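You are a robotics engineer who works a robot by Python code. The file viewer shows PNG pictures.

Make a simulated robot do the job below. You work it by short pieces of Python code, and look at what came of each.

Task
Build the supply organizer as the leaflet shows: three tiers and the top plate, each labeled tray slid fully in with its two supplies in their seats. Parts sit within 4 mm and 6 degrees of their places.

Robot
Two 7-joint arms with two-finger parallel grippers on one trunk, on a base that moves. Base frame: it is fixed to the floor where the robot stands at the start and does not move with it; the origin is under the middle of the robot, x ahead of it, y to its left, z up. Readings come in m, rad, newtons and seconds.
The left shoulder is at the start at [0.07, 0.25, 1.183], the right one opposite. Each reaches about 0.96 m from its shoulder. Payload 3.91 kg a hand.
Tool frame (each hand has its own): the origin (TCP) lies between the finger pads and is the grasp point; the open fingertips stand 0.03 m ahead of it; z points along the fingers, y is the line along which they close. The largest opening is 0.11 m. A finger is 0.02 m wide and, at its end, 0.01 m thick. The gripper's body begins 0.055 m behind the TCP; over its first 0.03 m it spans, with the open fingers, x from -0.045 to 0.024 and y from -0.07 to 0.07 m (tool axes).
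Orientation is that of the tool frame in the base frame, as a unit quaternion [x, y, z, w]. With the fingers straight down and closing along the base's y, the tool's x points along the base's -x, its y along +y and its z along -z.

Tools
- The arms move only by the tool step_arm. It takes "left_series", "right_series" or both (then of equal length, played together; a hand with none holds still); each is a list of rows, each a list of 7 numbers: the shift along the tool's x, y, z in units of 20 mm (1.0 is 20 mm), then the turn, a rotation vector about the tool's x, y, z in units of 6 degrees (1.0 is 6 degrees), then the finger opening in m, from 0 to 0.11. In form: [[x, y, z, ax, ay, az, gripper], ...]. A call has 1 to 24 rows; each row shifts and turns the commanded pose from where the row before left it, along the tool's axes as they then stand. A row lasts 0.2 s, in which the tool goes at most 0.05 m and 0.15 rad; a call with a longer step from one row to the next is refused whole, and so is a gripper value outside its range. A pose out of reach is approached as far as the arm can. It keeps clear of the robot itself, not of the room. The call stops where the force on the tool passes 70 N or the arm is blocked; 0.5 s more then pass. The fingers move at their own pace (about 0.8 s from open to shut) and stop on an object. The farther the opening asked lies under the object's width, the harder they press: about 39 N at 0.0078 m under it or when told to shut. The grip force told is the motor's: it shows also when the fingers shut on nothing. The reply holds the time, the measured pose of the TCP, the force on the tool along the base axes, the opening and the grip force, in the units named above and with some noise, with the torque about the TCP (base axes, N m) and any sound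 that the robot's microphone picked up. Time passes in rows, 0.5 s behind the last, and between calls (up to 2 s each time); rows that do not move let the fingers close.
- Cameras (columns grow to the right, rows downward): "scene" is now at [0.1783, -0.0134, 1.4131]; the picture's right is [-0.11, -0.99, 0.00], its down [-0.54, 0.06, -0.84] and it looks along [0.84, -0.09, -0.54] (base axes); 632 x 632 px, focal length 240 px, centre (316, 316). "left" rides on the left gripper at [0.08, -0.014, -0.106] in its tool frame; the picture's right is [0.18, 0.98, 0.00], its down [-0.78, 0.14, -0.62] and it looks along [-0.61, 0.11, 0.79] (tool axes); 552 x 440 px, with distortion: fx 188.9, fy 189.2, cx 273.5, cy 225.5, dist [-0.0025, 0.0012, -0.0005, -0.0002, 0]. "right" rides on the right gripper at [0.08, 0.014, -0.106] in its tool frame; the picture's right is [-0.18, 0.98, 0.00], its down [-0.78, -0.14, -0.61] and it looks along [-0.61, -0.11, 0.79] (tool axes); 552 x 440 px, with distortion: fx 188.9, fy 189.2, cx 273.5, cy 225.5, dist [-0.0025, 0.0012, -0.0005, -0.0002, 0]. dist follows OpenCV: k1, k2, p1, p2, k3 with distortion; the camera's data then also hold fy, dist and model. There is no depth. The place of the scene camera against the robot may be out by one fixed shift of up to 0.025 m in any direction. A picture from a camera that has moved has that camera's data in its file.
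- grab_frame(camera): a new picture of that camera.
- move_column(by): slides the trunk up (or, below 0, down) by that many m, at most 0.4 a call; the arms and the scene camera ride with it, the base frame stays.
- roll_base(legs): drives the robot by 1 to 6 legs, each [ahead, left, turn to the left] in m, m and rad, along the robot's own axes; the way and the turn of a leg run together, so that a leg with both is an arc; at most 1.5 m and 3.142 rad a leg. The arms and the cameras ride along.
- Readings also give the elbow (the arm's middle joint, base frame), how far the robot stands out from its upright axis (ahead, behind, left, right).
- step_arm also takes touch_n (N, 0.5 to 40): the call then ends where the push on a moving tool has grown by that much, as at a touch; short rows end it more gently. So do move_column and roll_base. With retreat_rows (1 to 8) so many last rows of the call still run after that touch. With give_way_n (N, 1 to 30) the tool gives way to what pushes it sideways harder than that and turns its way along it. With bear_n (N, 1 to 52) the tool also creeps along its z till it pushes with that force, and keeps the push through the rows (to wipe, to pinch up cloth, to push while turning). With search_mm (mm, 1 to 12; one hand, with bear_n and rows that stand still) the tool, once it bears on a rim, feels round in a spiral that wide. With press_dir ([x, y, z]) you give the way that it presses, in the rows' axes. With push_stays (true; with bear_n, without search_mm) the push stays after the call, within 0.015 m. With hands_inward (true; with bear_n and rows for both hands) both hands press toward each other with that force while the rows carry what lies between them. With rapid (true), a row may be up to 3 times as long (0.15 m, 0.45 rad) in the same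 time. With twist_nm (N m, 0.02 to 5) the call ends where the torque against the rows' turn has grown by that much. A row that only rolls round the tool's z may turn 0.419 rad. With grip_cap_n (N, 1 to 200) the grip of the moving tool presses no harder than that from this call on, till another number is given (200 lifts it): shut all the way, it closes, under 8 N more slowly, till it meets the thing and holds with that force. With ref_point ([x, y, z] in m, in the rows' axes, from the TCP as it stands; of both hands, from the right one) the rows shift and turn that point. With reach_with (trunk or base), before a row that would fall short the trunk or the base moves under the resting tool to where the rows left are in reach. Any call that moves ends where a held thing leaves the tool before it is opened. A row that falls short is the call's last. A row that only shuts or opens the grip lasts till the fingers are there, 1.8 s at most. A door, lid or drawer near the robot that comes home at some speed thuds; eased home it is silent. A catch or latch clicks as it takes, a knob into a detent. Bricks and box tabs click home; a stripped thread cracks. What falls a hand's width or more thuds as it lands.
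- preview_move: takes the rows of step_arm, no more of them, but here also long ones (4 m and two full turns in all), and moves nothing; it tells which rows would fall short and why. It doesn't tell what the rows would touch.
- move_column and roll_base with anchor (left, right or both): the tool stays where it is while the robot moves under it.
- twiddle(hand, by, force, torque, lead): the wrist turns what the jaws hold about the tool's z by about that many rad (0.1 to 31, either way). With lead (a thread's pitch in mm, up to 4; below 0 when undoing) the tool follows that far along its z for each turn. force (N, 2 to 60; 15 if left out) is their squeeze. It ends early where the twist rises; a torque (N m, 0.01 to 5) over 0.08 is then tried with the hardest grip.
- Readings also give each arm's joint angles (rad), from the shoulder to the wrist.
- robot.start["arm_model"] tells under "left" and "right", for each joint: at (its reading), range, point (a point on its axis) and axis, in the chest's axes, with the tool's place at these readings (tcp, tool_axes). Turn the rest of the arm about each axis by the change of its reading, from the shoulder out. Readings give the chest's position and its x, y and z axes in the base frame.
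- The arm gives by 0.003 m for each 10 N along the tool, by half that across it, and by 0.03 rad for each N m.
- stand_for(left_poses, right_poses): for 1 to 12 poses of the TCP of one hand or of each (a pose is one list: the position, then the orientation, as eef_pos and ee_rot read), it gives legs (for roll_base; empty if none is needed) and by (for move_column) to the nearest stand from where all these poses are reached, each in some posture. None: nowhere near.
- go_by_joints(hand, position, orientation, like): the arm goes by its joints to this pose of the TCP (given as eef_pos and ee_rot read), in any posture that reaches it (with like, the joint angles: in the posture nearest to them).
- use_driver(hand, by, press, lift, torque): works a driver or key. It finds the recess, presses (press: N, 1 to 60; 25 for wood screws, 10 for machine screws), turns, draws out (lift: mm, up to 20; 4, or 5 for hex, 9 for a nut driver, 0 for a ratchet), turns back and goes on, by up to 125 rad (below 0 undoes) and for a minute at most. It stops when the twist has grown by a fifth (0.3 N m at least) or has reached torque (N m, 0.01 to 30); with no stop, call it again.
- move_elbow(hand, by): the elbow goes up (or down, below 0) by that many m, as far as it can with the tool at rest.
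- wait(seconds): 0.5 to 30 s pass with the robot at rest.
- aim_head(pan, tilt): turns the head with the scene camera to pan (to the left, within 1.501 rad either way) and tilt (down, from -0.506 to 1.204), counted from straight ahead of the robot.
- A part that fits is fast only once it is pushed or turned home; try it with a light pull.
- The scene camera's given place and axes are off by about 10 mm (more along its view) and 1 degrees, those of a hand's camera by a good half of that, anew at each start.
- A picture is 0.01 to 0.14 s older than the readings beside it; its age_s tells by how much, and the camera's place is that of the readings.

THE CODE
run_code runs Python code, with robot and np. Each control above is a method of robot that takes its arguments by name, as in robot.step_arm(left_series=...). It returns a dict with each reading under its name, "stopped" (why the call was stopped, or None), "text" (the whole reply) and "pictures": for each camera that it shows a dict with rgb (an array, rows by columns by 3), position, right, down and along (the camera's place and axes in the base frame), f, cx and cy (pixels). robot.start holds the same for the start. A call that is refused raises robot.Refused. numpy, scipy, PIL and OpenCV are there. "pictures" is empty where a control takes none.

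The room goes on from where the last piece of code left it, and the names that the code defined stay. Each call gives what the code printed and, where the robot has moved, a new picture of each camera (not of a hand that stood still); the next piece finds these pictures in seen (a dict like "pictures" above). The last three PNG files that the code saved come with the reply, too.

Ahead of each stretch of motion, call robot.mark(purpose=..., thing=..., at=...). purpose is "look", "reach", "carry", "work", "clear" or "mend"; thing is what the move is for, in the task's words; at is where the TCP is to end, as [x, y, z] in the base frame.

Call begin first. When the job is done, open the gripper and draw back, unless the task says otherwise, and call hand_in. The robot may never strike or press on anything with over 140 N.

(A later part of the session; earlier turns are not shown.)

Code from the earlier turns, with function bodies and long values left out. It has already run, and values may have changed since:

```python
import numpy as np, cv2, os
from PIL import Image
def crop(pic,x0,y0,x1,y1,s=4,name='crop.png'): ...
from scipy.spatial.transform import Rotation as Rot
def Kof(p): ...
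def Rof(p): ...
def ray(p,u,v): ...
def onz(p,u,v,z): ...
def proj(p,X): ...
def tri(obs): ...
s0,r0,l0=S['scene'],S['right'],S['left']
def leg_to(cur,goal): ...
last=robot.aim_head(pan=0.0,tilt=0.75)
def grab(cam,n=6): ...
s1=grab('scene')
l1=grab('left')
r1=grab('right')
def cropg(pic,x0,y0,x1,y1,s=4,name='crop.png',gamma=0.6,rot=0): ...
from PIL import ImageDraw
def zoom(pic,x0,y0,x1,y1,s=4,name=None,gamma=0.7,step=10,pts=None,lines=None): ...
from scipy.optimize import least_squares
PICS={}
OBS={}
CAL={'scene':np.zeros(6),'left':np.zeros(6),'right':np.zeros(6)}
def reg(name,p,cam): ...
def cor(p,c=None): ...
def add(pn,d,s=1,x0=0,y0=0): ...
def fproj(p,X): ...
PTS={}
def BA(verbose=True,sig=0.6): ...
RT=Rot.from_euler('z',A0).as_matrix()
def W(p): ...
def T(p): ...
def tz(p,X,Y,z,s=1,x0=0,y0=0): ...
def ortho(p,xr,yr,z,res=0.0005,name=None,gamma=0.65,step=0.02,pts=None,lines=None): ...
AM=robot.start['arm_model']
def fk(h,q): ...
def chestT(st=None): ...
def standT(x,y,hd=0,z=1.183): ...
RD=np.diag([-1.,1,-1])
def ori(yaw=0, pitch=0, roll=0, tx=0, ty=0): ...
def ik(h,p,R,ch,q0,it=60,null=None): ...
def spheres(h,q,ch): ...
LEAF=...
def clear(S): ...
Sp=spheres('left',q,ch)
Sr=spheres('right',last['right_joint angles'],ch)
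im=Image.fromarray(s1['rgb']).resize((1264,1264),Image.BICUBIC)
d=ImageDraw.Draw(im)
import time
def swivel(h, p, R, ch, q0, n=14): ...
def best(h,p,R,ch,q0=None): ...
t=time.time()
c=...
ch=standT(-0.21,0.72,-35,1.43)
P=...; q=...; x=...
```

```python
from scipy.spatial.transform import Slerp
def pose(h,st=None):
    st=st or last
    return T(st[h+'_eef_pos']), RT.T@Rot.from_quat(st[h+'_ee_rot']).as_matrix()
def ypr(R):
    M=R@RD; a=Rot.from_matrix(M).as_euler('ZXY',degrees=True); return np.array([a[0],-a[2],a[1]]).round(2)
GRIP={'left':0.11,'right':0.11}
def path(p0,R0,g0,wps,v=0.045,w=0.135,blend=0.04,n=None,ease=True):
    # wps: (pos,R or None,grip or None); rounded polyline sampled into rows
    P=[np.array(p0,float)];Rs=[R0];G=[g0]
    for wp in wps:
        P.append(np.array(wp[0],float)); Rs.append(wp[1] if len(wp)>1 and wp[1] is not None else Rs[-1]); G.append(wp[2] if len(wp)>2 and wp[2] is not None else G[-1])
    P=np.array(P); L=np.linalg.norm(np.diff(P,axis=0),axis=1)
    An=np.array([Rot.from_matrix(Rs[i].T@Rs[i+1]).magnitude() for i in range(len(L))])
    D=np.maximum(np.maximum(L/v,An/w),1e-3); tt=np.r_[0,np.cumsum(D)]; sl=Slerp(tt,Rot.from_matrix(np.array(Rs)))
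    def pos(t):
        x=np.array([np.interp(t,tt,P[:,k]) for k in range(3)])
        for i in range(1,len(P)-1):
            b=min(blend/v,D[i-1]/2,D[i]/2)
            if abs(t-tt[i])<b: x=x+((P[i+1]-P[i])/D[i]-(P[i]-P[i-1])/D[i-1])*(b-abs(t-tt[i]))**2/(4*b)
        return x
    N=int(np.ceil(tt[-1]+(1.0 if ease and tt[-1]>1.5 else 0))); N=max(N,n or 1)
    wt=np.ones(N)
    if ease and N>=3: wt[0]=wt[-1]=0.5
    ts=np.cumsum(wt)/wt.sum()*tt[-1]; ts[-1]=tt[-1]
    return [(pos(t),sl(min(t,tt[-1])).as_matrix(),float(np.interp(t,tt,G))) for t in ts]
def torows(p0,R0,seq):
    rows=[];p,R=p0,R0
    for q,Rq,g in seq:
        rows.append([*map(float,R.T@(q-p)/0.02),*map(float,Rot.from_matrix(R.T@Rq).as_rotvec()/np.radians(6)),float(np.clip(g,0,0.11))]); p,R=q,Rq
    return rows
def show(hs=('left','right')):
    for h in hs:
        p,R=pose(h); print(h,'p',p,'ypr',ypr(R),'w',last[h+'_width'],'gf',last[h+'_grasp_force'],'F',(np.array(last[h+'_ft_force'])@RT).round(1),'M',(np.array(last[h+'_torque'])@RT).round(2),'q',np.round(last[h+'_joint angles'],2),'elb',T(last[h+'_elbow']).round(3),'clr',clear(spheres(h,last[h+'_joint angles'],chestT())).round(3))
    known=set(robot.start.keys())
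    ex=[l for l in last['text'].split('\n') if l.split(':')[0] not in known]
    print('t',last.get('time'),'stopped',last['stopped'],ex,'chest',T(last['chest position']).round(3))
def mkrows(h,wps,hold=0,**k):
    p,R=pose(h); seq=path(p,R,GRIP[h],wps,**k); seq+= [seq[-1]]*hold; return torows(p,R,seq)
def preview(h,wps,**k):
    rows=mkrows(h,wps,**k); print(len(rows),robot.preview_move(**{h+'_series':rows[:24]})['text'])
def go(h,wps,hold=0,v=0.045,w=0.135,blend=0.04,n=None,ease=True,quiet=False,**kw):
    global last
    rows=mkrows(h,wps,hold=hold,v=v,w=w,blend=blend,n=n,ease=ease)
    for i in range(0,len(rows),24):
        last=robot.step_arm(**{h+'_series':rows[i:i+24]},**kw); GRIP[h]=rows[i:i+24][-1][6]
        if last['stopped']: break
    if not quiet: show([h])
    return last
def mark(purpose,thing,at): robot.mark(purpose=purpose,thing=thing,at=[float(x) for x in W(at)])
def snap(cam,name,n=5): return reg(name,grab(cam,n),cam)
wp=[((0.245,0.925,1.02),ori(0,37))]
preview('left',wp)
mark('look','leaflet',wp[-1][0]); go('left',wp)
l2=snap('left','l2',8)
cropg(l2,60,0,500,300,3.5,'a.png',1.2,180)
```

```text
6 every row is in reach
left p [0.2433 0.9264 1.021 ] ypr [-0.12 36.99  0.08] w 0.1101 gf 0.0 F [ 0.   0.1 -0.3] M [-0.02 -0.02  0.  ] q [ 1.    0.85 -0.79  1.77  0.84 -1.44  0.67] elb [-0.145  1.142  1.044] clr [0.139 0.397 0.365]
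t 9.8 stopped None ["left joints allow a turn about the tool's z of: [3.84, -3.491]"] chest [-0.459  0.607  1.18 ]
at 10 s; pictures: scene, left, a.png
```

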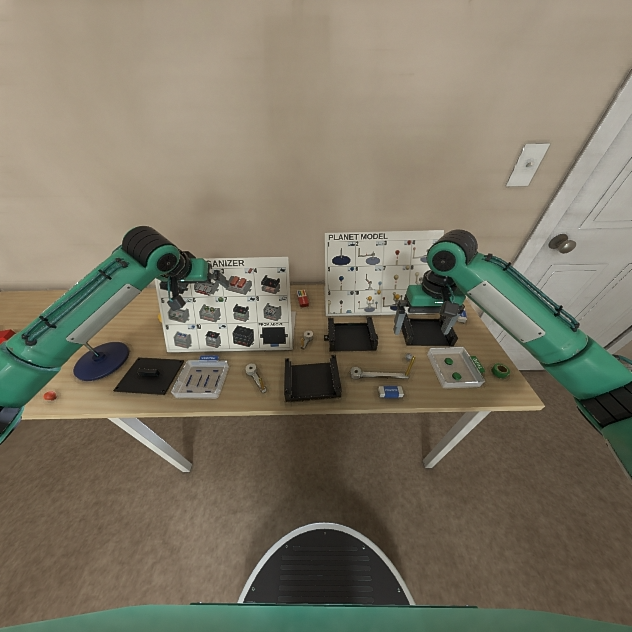

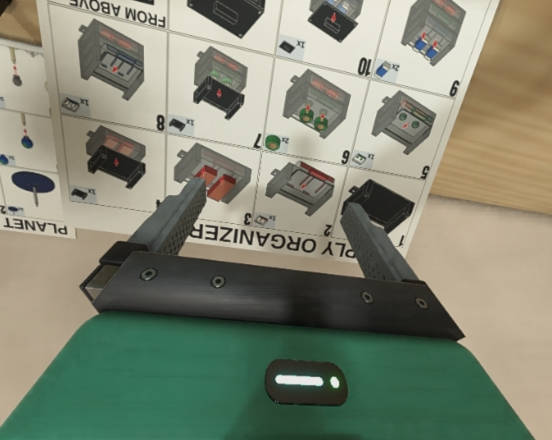

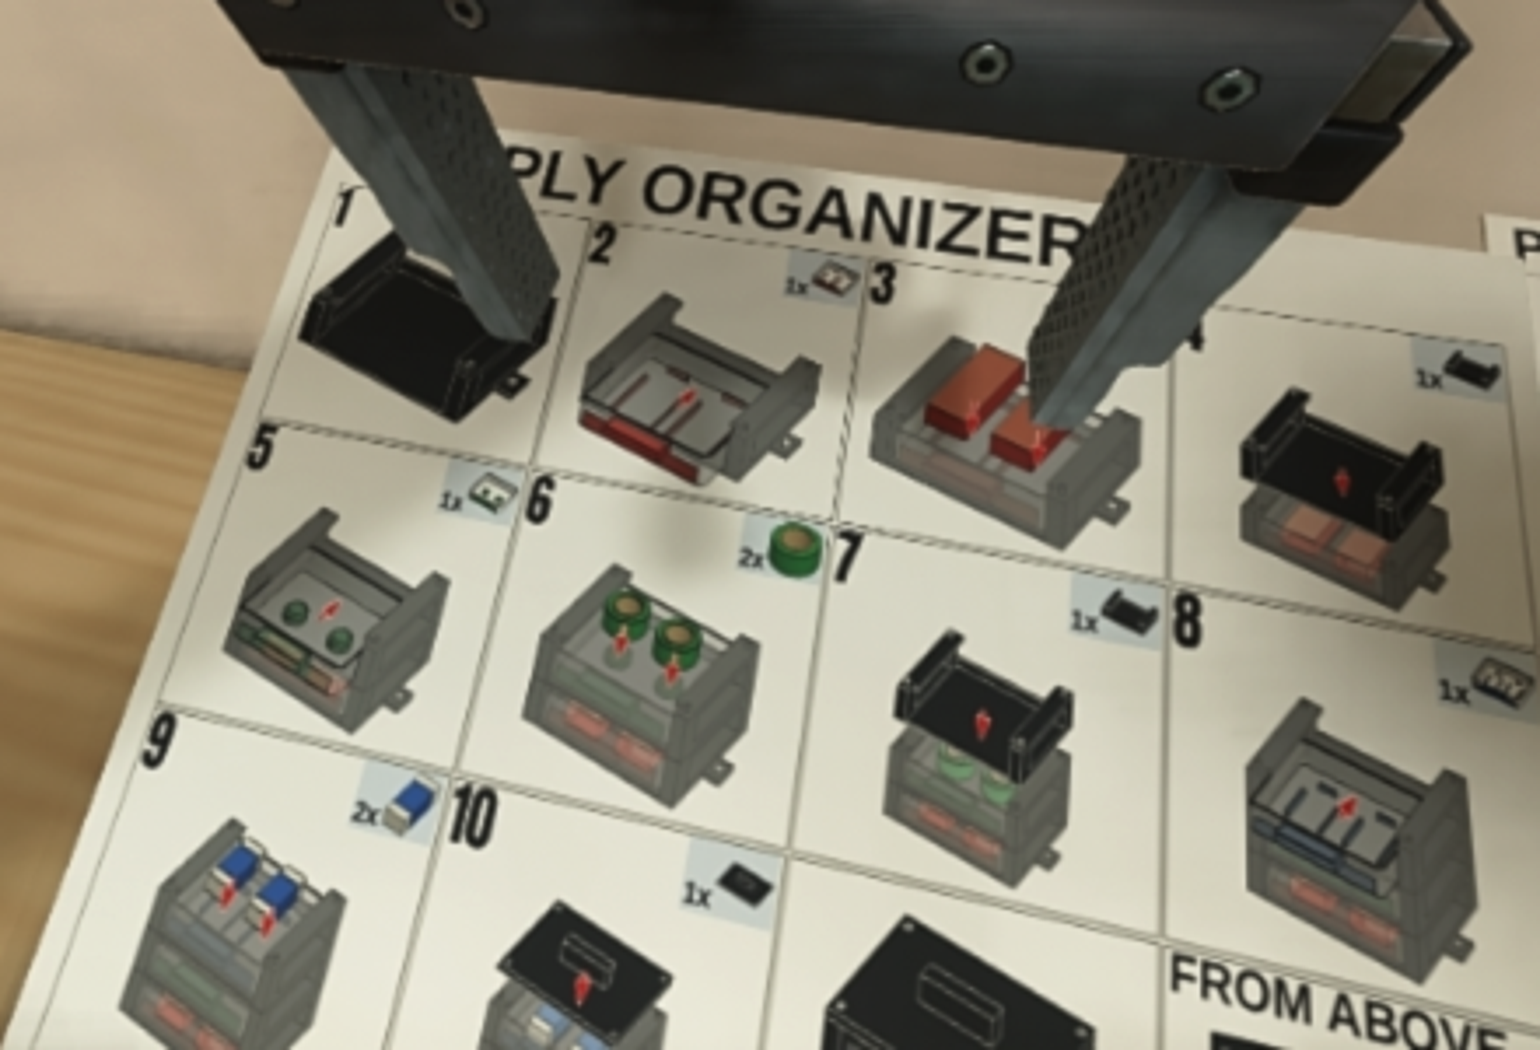

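```python
zoom(r1,395,0,552,160,8,'a.png',0.5); zoom(l1,0,0,175,205,7,'b.png',0.5); zoom(r1,300,155,440,260,9,'c.png',0.5)
```

```text
at 10 s; pictures: a.png, b.png, c.png
```

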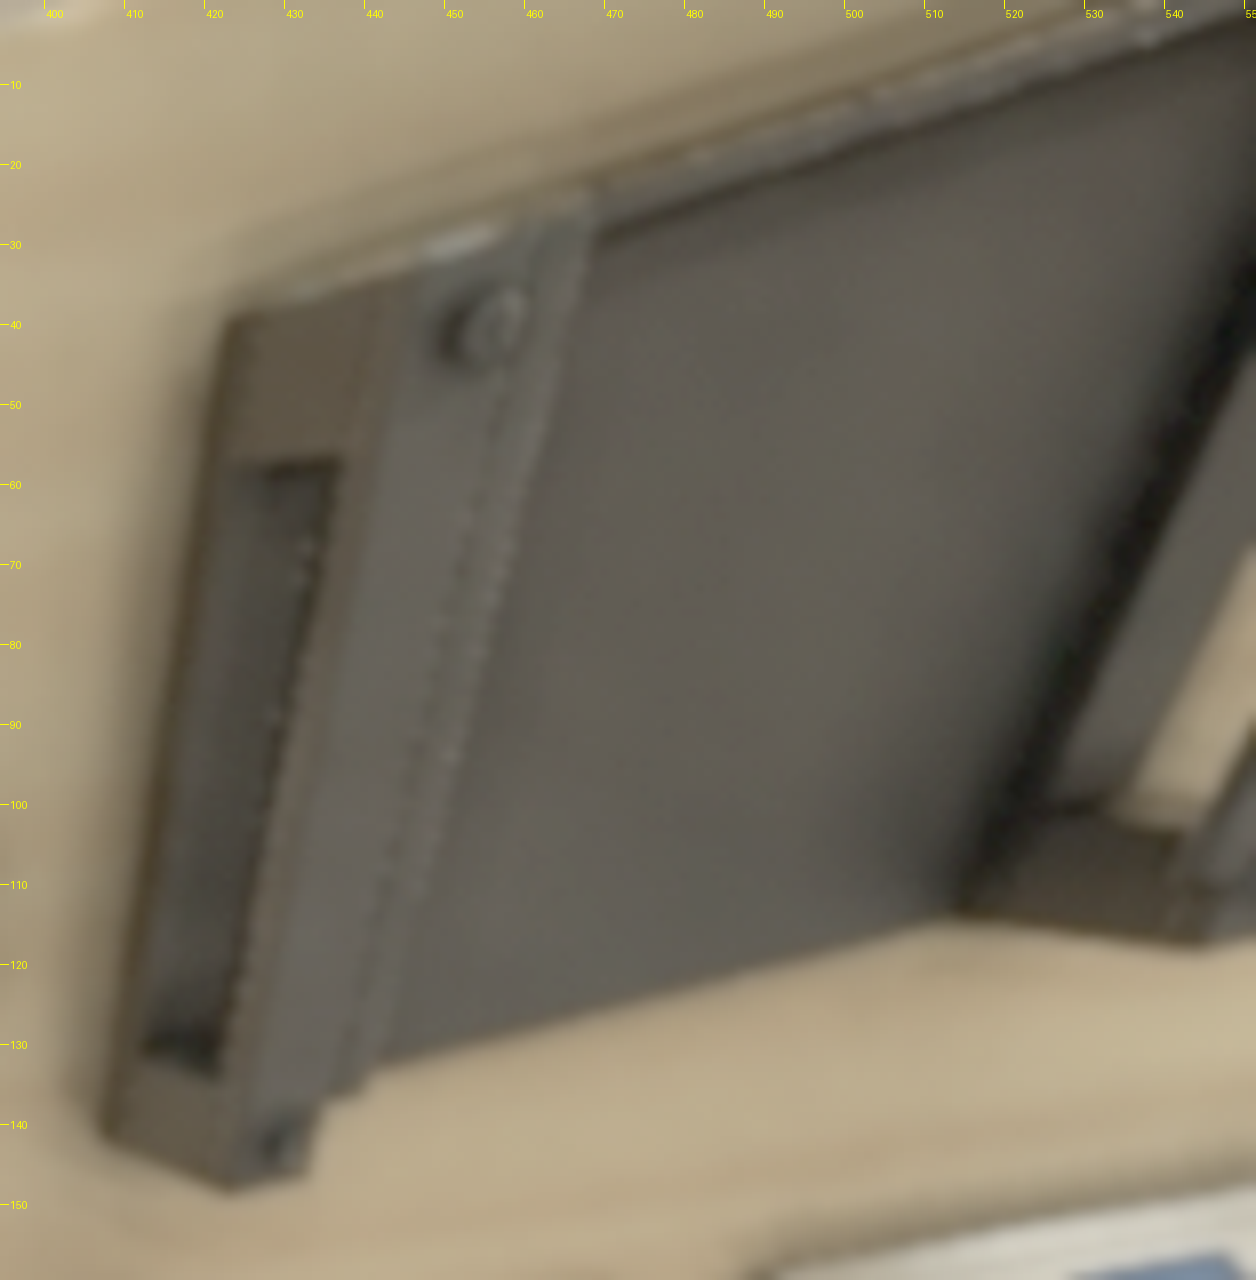

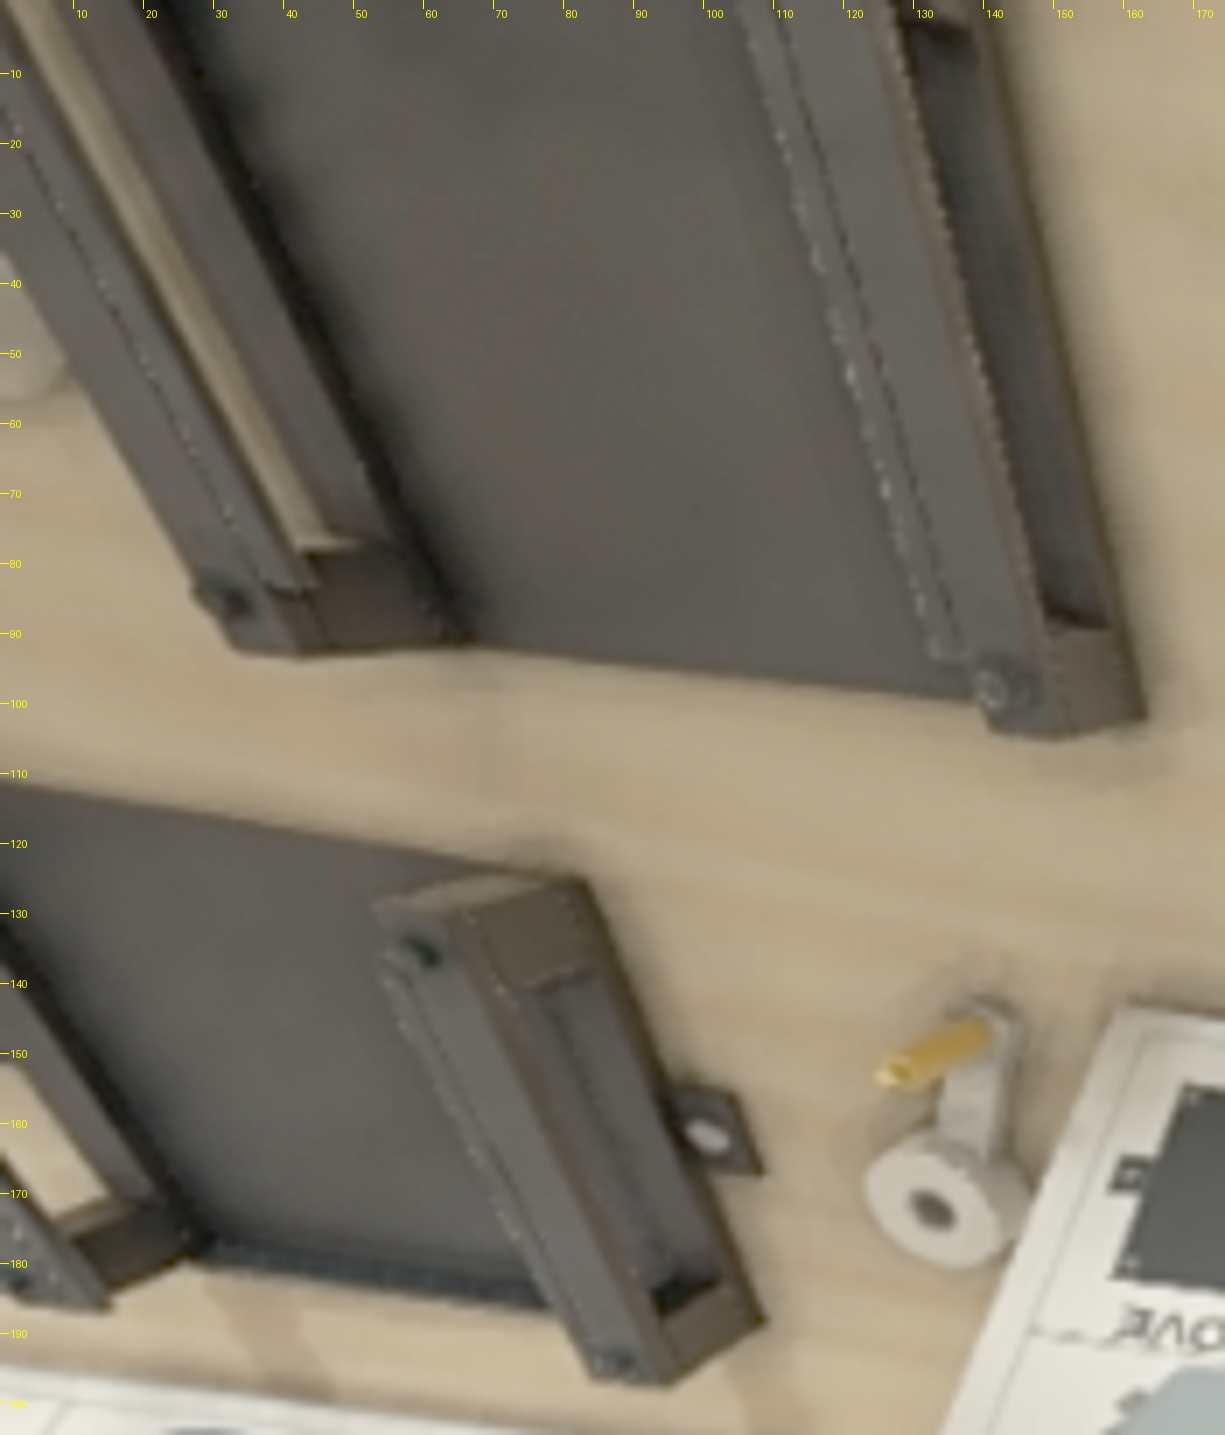

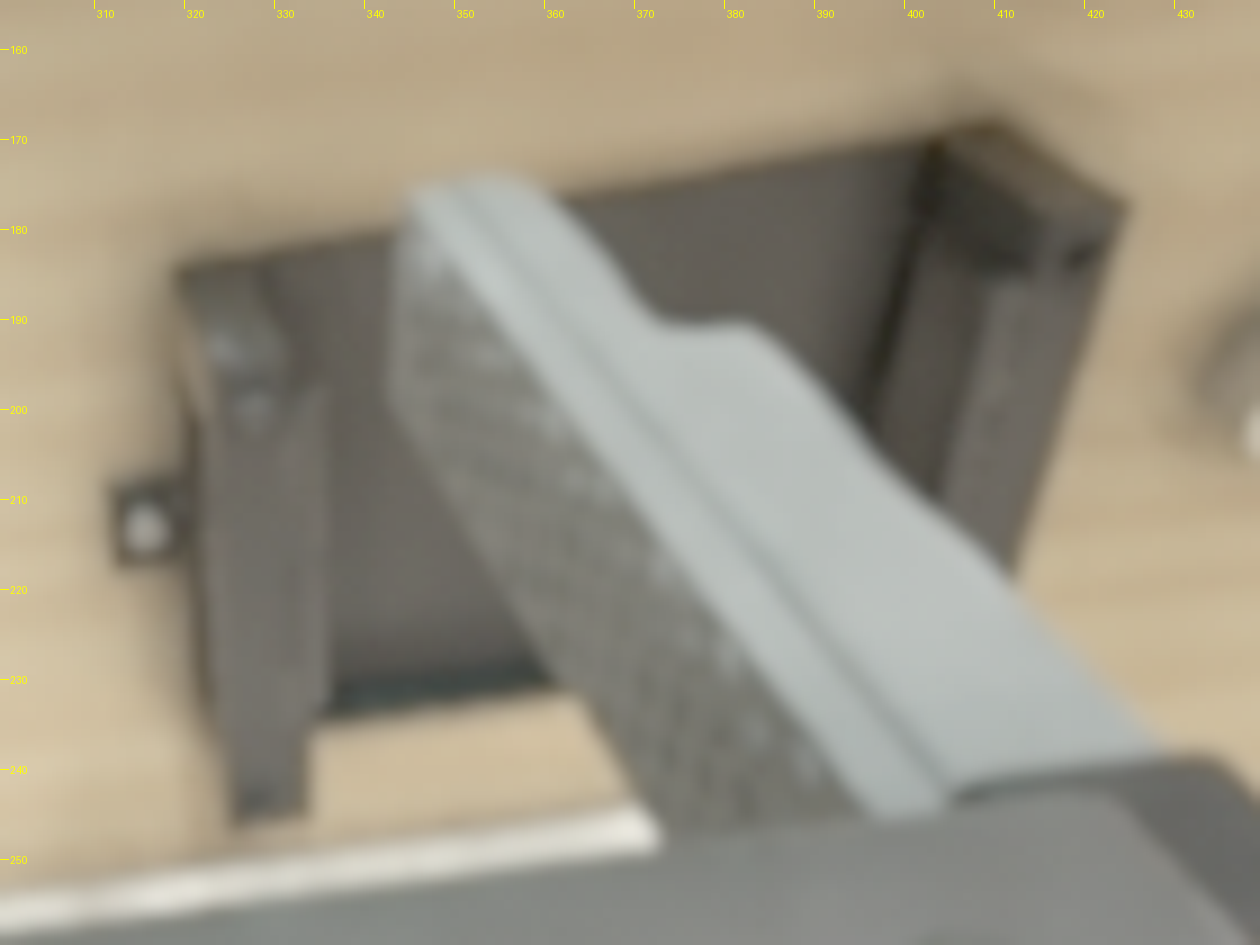

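```python
PAR=dict(zt=0.76,tW=0.15,tD=0.12,tH=0.04,tw=0.012,tf=0.003,lip=0.004,lipx=0.012,
 B_x=0.261,B_y=0.4985,B_a=0.,A_x=0.095,A_y=0.63,A_a=np.pi+0.05)
MP={}
def objpt(o,loc,P,z0=None):
    a=P[o+'_a']; return np.array([P[o+'_x']+np.cos(a)*loc[0]-np.sin(a)*loc[1],P[o+'_y']+np.sin(a)*loc[0]+np.cos(a)*loc[1],(P.get(o+'_z',P['zt']) if z0 is None else z0)+loc[2]])
def tierpt(o,sx,sy,kind):
    # sx -1 front(opening) +1 back ; sy +1 left seen from the front
    def f(P):
        x=sx*P['tD']/2; yo=sy*P['tW']/2; yi=sy*(P['tW']/2-P['tw'])
        loc={'bo':(x,yo,0),'to':(x,yo,P['tH']),'ti':(x,yi,P['tH']),'fi':(x,yi,P['tf']),'lip':(-P['tD']/2+P['lipx'],yi-sy*P['lip'],P['tH'])}[kind]
        return objpt(o,loc,P)
    return f
def addtier(pn,o,L,s,x0,y0):
    for sx,sy,kind,X,Y in L:
        k=f'{o}_{sx}_{sy}_{kind}'; MP[k]=tierpt(o,sx,sy,kind); add(pn,{k:(X,Y)},s,x0,y0)
addtier('r1','A',[(-1,1,'bo',102,1135),(-1,1,'to',228,1192),(-1,1,'ti',305,1176),(-1,1,'lip',362,1096),(1,1,'bo',228,318),(-1,-1,'fi',950,918),(-1,-1,'ti',1205,950)],8,395,0)
addtier('l1','A',[(-1,1,'to',238,652),(-1,1,'ti',303,657),(-1,1,'fi',478,648),(-1,1,'lip',305,590),(-1,-1,'bo',1148,718),(-1,-1,'to',1055,739),(-1,-1,'ti',992,732),(-1,-1,'lip',935,657)],7,0,0)
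addtier('l1','B',[(-1,1,'bo',585,877),(-1,1,'to',455,908),(-1,1,'ti',375,903),(1,1,'bo',768,1322),(1,1,'to',668,1388),(1,1,'ti',593,1382),(1,-1,'ti',115,1312)],7,0,0)
addtier('r1','B',[(-1,1,'bo',990,120),(-1,1,'to',1132,205),(-1,-1,'bo',175,265),(1,-1,'to',230,827),(1,-1,'ti',308,818)],9,300,155)
MP['c1']=lambda P: np.array([P['c1x'],P['c1y'],P['zt']]); PAR.update(c1x=0.,c1y=0.)
EOFF={}; PRI={}
def BA(verbose=True,sig=0.5):
    keys=[k for k in OBS if len(OBS[k])>=2 and k not in MP]; mk=[k for k in OBS if k in MP]; allk=keys+mk
    cams=list(CAL); pn=sorted({n for k in allk for n in OBS[k]}); pk=list(PAR); p0=np.array([PAR[k] for k in pk])
    X0=[tri([(cor(PICS[n]),*uv) for n,uv in OBS[k].items()])[0] for k in keys]
    x0=np.r_[np.concatenate([CAL[c] for c in cams]),np.zeros(6*len(pn)),p0,np.ravel(X0)]; i1=18+6*len(pn); i2=i1+len(pk)
    pri={'scene':[.02]*3+[.015]*3,'left':[.004]*3+[.008]*3,'right':[.004]*3+[.008]*3}
    idx={n:[i for i,k in enumerate(allk) if n in OBS[k]] for n in pn}
    uv={n:np.array([OBS[allk[i]][n] for i in idx[n]]) for n in pn}
    R0={n:Rof(PICS[n]) for n in pn}
    def res(x,det=False):
        C={c:x[6*i:6*i+6] for i,c in enumerate(cams)}; E=x[18:i1].reshape(-1,6); P=dict(zip(pk,x[i1:i2]))
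        X=np.r_[x[i2:].reshape(-1,3),W(np.array([MP[k](P) for k in mk]))]
        r=[];D={}
        for j,n in enumerate(pn):
            p=PICS[n]; c=C[p['cam']]+E[j]; q=dict(p); q['position']=p['position']+R0[n]@c[:3]; q['right'],q['down'],q['along']=(R0[n]@cv2.Rodrigues(c[3:])[0]).T
            e=fproj(q,X[idx[n]])-uv[n]; r.append(e.ravel()/sig); D[n]=e
            r.append(E[j]/(np.array([.002]*3+[.002]*3) if p['cam']=='scene' else np.array([.0004]*3+[.0012]*3)))
        for c in cams: r.append(C[c]/pri[c])
        r.append((x[i1:i2]-p0)/0.1); r.append(np.array([(f(P))/s_ for f,s_ in PRI.values()]))
        return (D,C,E) if det else np.concatenate(r)
    s=least_squares(res,x0,loss='soft_l1',x_scale=0.01,max_nfev=25); x=s.x
    sd=np.sqrt(np.diag(np.linalg.inv(s.jac.T@s.jac)))
    for i,c in enumerate(cams): CAL[c]=x[6*i:6*i+6].copy(); print(c,CAL[c],'+-',sd[6*i:6*i+6])
    for k,X in zip(keys,x[i2:].reshape(-1,3)): PTS[k]=X
    PAR.update(zip(pk,map(float,x[i1:i2]))); print(' '.join(f'{k}={PAR[k]:.4f}({1e3*s_:.1f})' for k,s_ in zip(pk,sd[i1:i2])))
    D,C,E=res(x,True)
    for j,n in enumerate(pn): EOFF[n]=E[j]
    if verbose:
        for n,e in D.items(): print(n,'rms',np.sqrt((e**2).mean()).round(2),[(allk[i],ee.round(1).tolist()) for i,ee in zip(idx[n],e) if np.abs(ee).max()>1.2],end='; ')
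        print()
t=time.time(); BA(); print(time.time()-t)
for k in ['hubA','pinA','er1','lugL','lugR','ball','tape1']: print(k,T(PTS[k]))
for sx in (-1,1): print('A right wall',tierpt('A',sx,1,'bo')(PAR),'base inner left',tierpt('B',sx,1,'fi')(PAR))
zoom(r1,110,105,240,220,9,'a.png',0.9); zoom(l1,265,20,400,165,8,'b.png',0.9); zoom(s1,420,335,515,400,12,'c.png',0.9)
```

```text
scene [-0.0112 -0.0031 -0.0089  0.0006 -0.0169  0.015 ] +- [0.0058 0.0047 0.005  0.0044 0.0046 0.0042]
left [ 0.0013 -0.0004  0.0011 -0.002  -0.0008  0.0013] +- [0.0034 0.003  0.003  0.0047 0.0042 0.0043]
right [ 0.0024  0.0017  0.0009  0.0073  0.0014 -0.0025] +- [0.0024 0.0031 0.0028 0.0048 0.0034 0.0038]
zt=0.7621(3.7) tW=0.1543(1.1) tD=0.1187(0.8) tH=0.0397(0.8) tw=0.0125(0.5) tf=0.0003(1.0) lip=0.0065(0.6) lipx=0.0114(0.4) B_x=0.2603(1.8) B_y=0.4991(1.6) B_a=0.0061(6.3) A_x=0.0909(2.6) A_y=0.6340(2.4) A_a=3.2124(4.6) c1x=-0.0004(3.2) c1y=0.0018(3.5)
l0 rms 0.11 []; l1 rms 0.85 [('B_-1_1_to', [-2.0, 0.8]), ('B_1_1_ti', [3.8, -0.1]), ('B_1_-1_ti', [-4.6, 0.1])]; r0 rms 0.24 []; r1 rms 0.38 [('B_1_-1_ti', [-1.9, 0.2])]; s0 rms 0.21 []; s1 rms 0.18 []; 
1.8647682666778564
hubA [0.1088 0.5016 0.78  ]
pinA [0.0983 0.3526 0.8633]
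er1 [0.0453 0.4113 0.7782]
lugL [0.2596 0.5845 0.7659]
lugR [0.2623 0.4124 0.7629]
ball [0.1642 0.3257 0.7728]
tape1 [0.1077 0.0656 0.7818]
A right wall [0.1555 0.5612 0.7621] base inner left [0.2005 0.5634 0.7625]
A right wall [0.0371 0.5529 0.7621] base inner left [0.3192 0.5641 0.7625]
at 10 s; pictures: a.png, b.png, c.png
```

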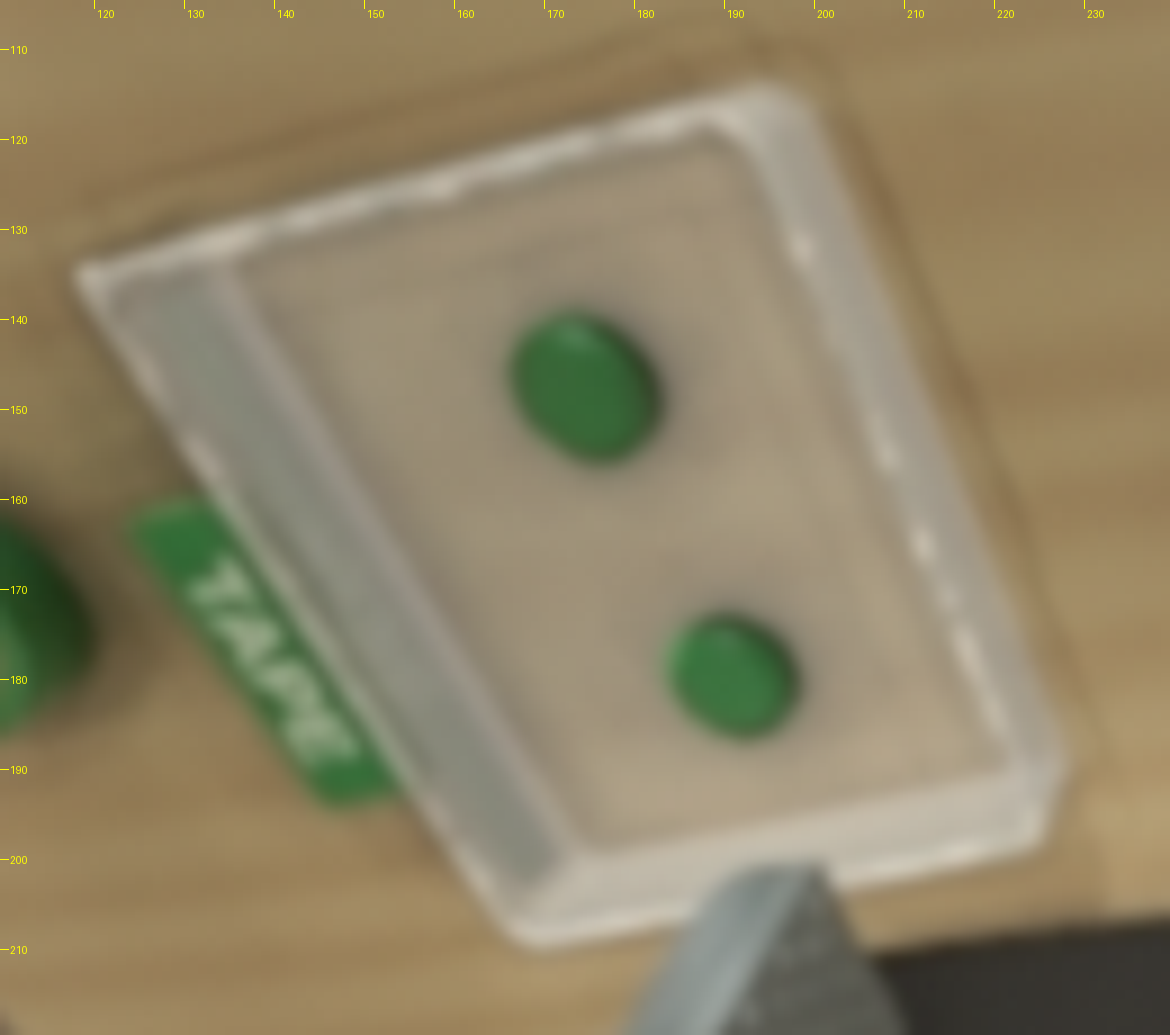

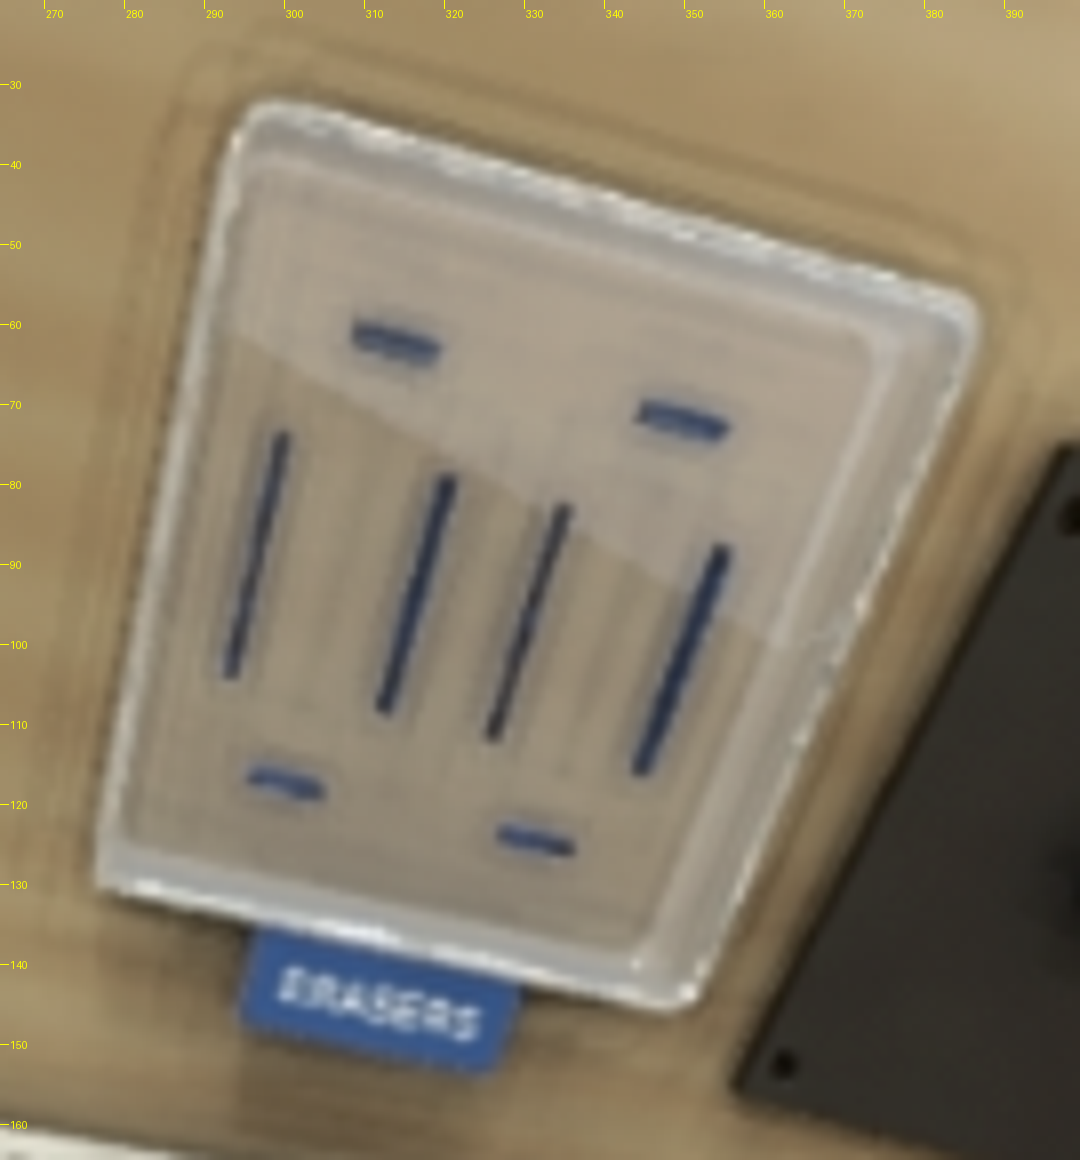

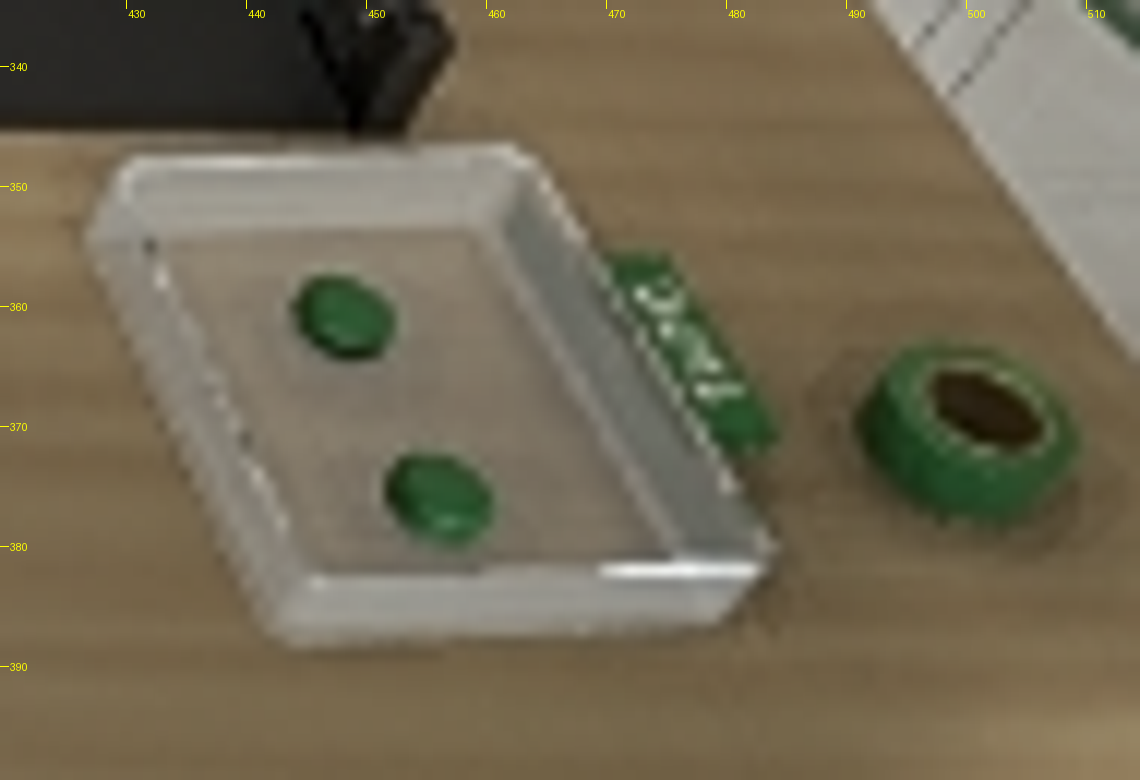

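```python
del OBS['B_1_1_ti'],OBS['B_1_-1_ti']
PAR.update(yW=0.125,yD=0.11,yH=0.028,tabx=0.018,tabw=0.055,tabz=0.02,G_x=0.122,G_y=0.2,G_a=np.pi/2,E_x=0.1,E_y=0.96,E_a=np.pi)
def traypt(o,sx,sy,kind):
    def f(P):
        loc={'b':(sx*P['yD']/2,sy*P['yW']/2,0),'t':(sx*P['yD']/2,sy*P['yW']/2,P['yH']),'tab':(-P['yD']/2-P['tabx'],sy*P['tabw']/2,P['tabz'])}[kind]
        return objpt(o,loc,P)
    return f
def addtray(pn,o,L,s,x0,y0):
    for sx,sy,kind,X,Y in L:
        k=f'{o}_{sx}_{sy}_{kind}'; MP[k]=traypt(o,sx,sy,kind); add(pn,{k:(X,Y)},s,x0,y0)
addtray('r1','G',[(-1,1,'t',72,268),(-1,-1,'t',520,955),(1,-1,'t',1040,850),(1,-1,'b',1072,770),(1,1,'b',790,78),(-1,1,'tab',120,525),(-1,-1,'tab',325,812)],9,110,105)
addtray('s1','G',[(1,-1,'t',122,157),(1,-1,'b',82,238),(1,1,'b',280,648),(1,1,'t',305,583),(-1,1,'t',778,568),(-1,1,'b',720,624),(-1,-1,'t',520,145),(-1,-1,'tab',665,252),(-1,1,'tab',783,445)],12,420,335)
addtray('s0','G',[(-1,1,'tab',632,1028),(-1,-1,'tab',792,950),(1,1,'t',412,785),(1,-1,'t',718,655)],9,210,305)
addtray('l1','E',[(1,1,'t',247,92),(1,-1,'t',987,297),(-1,1,'t',93,888),(-1,-1,'t',692,1017),(-1,1,'tab',235,1025),(-1,-1,'tab',495,1078)],8,265,20)
BA()
```

```text
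scene [-0.0119 -0.0053 -0.0089 -0.0014 -0.016   0.0136] +- [0.0055 0.0048 0.0051 0.0042 0.0044 0.004 ]
left [ 0.0016 -0.0006  0.0017 -0.002  -0.0022  0.0013] +- [0.0035 0.003  0.0031 0.0046 0.0039 0.0041]
right [ 0.0021  0.0024  0.001   0.0097  0.0019 -0.0024] +- [0.0023 0.0032 0.0028 0.005  0.0033 0.0037]
zt=0.7619(3.8) tW=0.1545(1.1) tD=0.1189(0.8) tH=0.0399(0.7) tw=0.0121(0.4) tf=0.0001(0.9) lip=0.0070(0.6) lipx=0.0114(0.4) B_x=0.2601(1.8) B_y=0.4986(1.6) B_a=0.0027(6.7) A_x=0.0907(2.7) A_y=0.6342(2.4) A_a=3.2117(4.6) c1x=-0.0005(3.3) c1y=0.0008(3.5) yW=0.1259(1.1) yD=0.1115(1.1) yH=0.0291(1.3) tabx=0.0213(0.9) tabw=0.0572(0.9) tabz=0.0258(1.3) G_x=0.1212(2.4) G_y=0.2010(2.1) G_a=1.5965(6.4) E_x=0.0958(3.3) E_y=0.9626(3.9) E_a=3.1140(7.6)
l0 rms 0.13 []; l1 rms 0.37 [('B_-1_1_to', [-2.2, 0.8])]; r0 rms 0.22 []; r1 rms 0.34 [('G_-1_1_t', [0.0, 1.5])]; s0 rms 0.24 []; s1 rms 0.29 [];
at 10 s; pictures: none, as the robot has not moved
```

```python
wp=[((0.109,0.5016,0.862),ori(86),0.06)]
preview('right',wp)
mark('reach','planet arm lying in the way of the bottom tray',(0.109,0.5016,0.799)); go('right',wp)
r2=snap('right','r2')
zoom(r2,0,0,552,300,3,'a.png',0.6,step=20,pts=fproj(cor(r2),np.r_[[PTS['hubA'],PTS['er1'],PTS['lugL'],PTS['lugR']],W([tierpt(o,a,b,k)(PAR) for o in 'AB' for a in (-1,1) for b in (-1,1) for k in ('bo','to')])]))
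```

```text
13 every row is in reach
right p [0.1084 0.5019 0.8634] ypr [85.92  0.06  0.34] w 0.0601 gf 0.1 F [ 0.7 -0.4 -0.9] M [ 0.04  0.01 -0.01] q [ 1.12  0.49 -1.3   1.7   1.18 -1.66 -0.38] elb [-0.07   0.179  1.029] clr [0.2   0.244 0.408]
t 13.7 stopped None ["right joints allow a turn about the tool's z of: [3.491, -2.618]"] chest [-0.459  0.607  1.182]
at 14 s; pictures: scene, right, a.png
```

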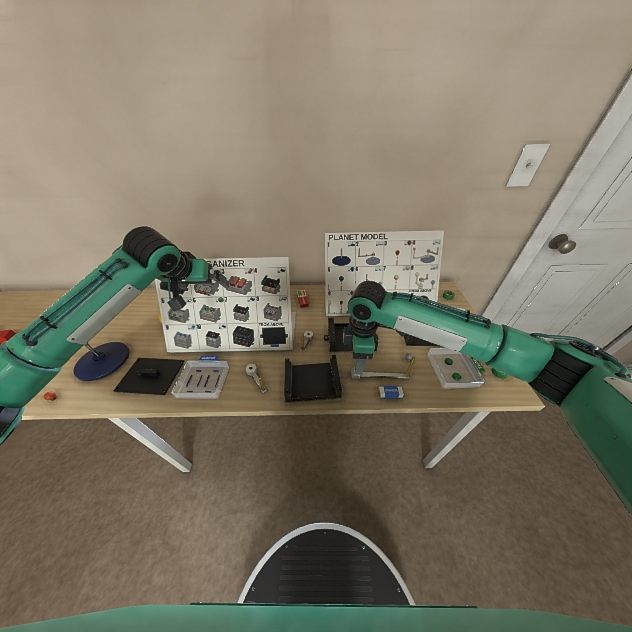

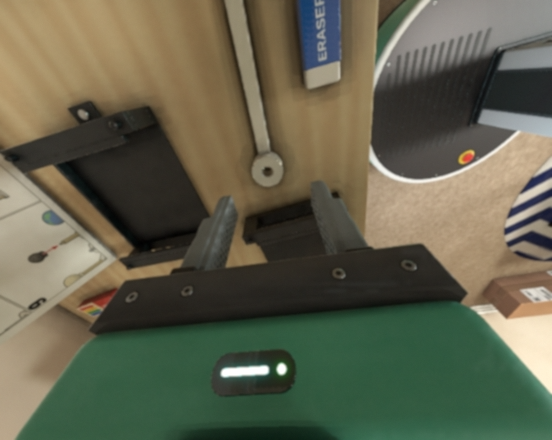

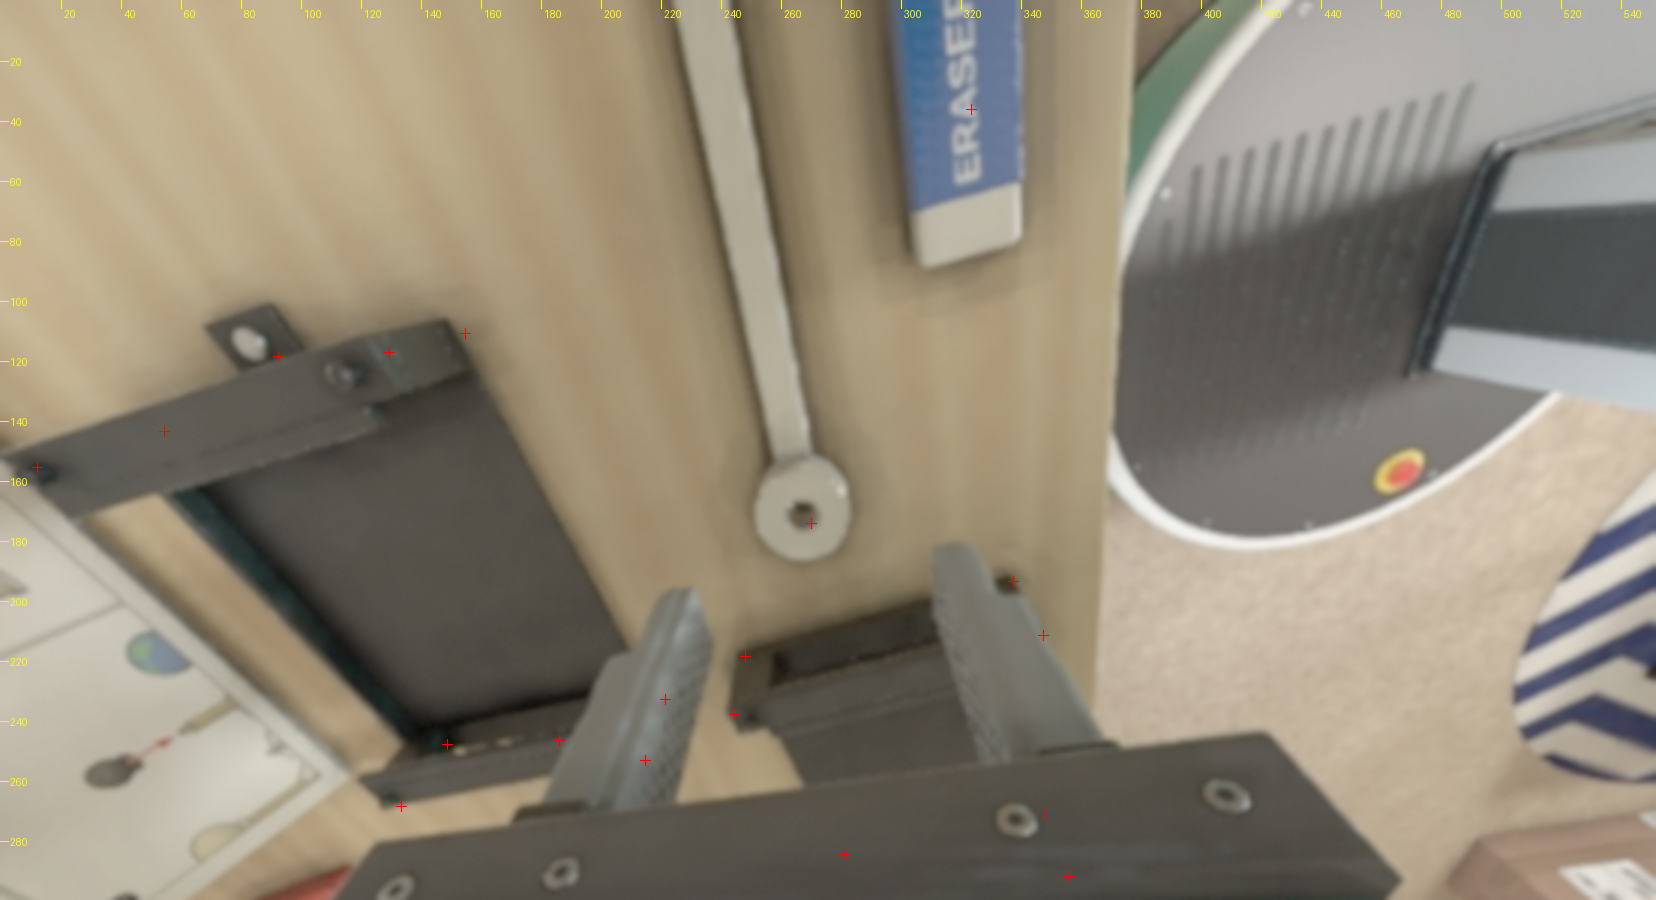

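```python
zoom(r2,0,90,215,280,6,'a.png',0.5); zoom(r2,225,40,365,260,6,'b.png',0.6)
s2=snap('scene','s2'); zoom(s2,400,270,500,345,10,'c.png',0.7)
```

```text
at 14 s; pictures: a.png, b.png, c.png
```

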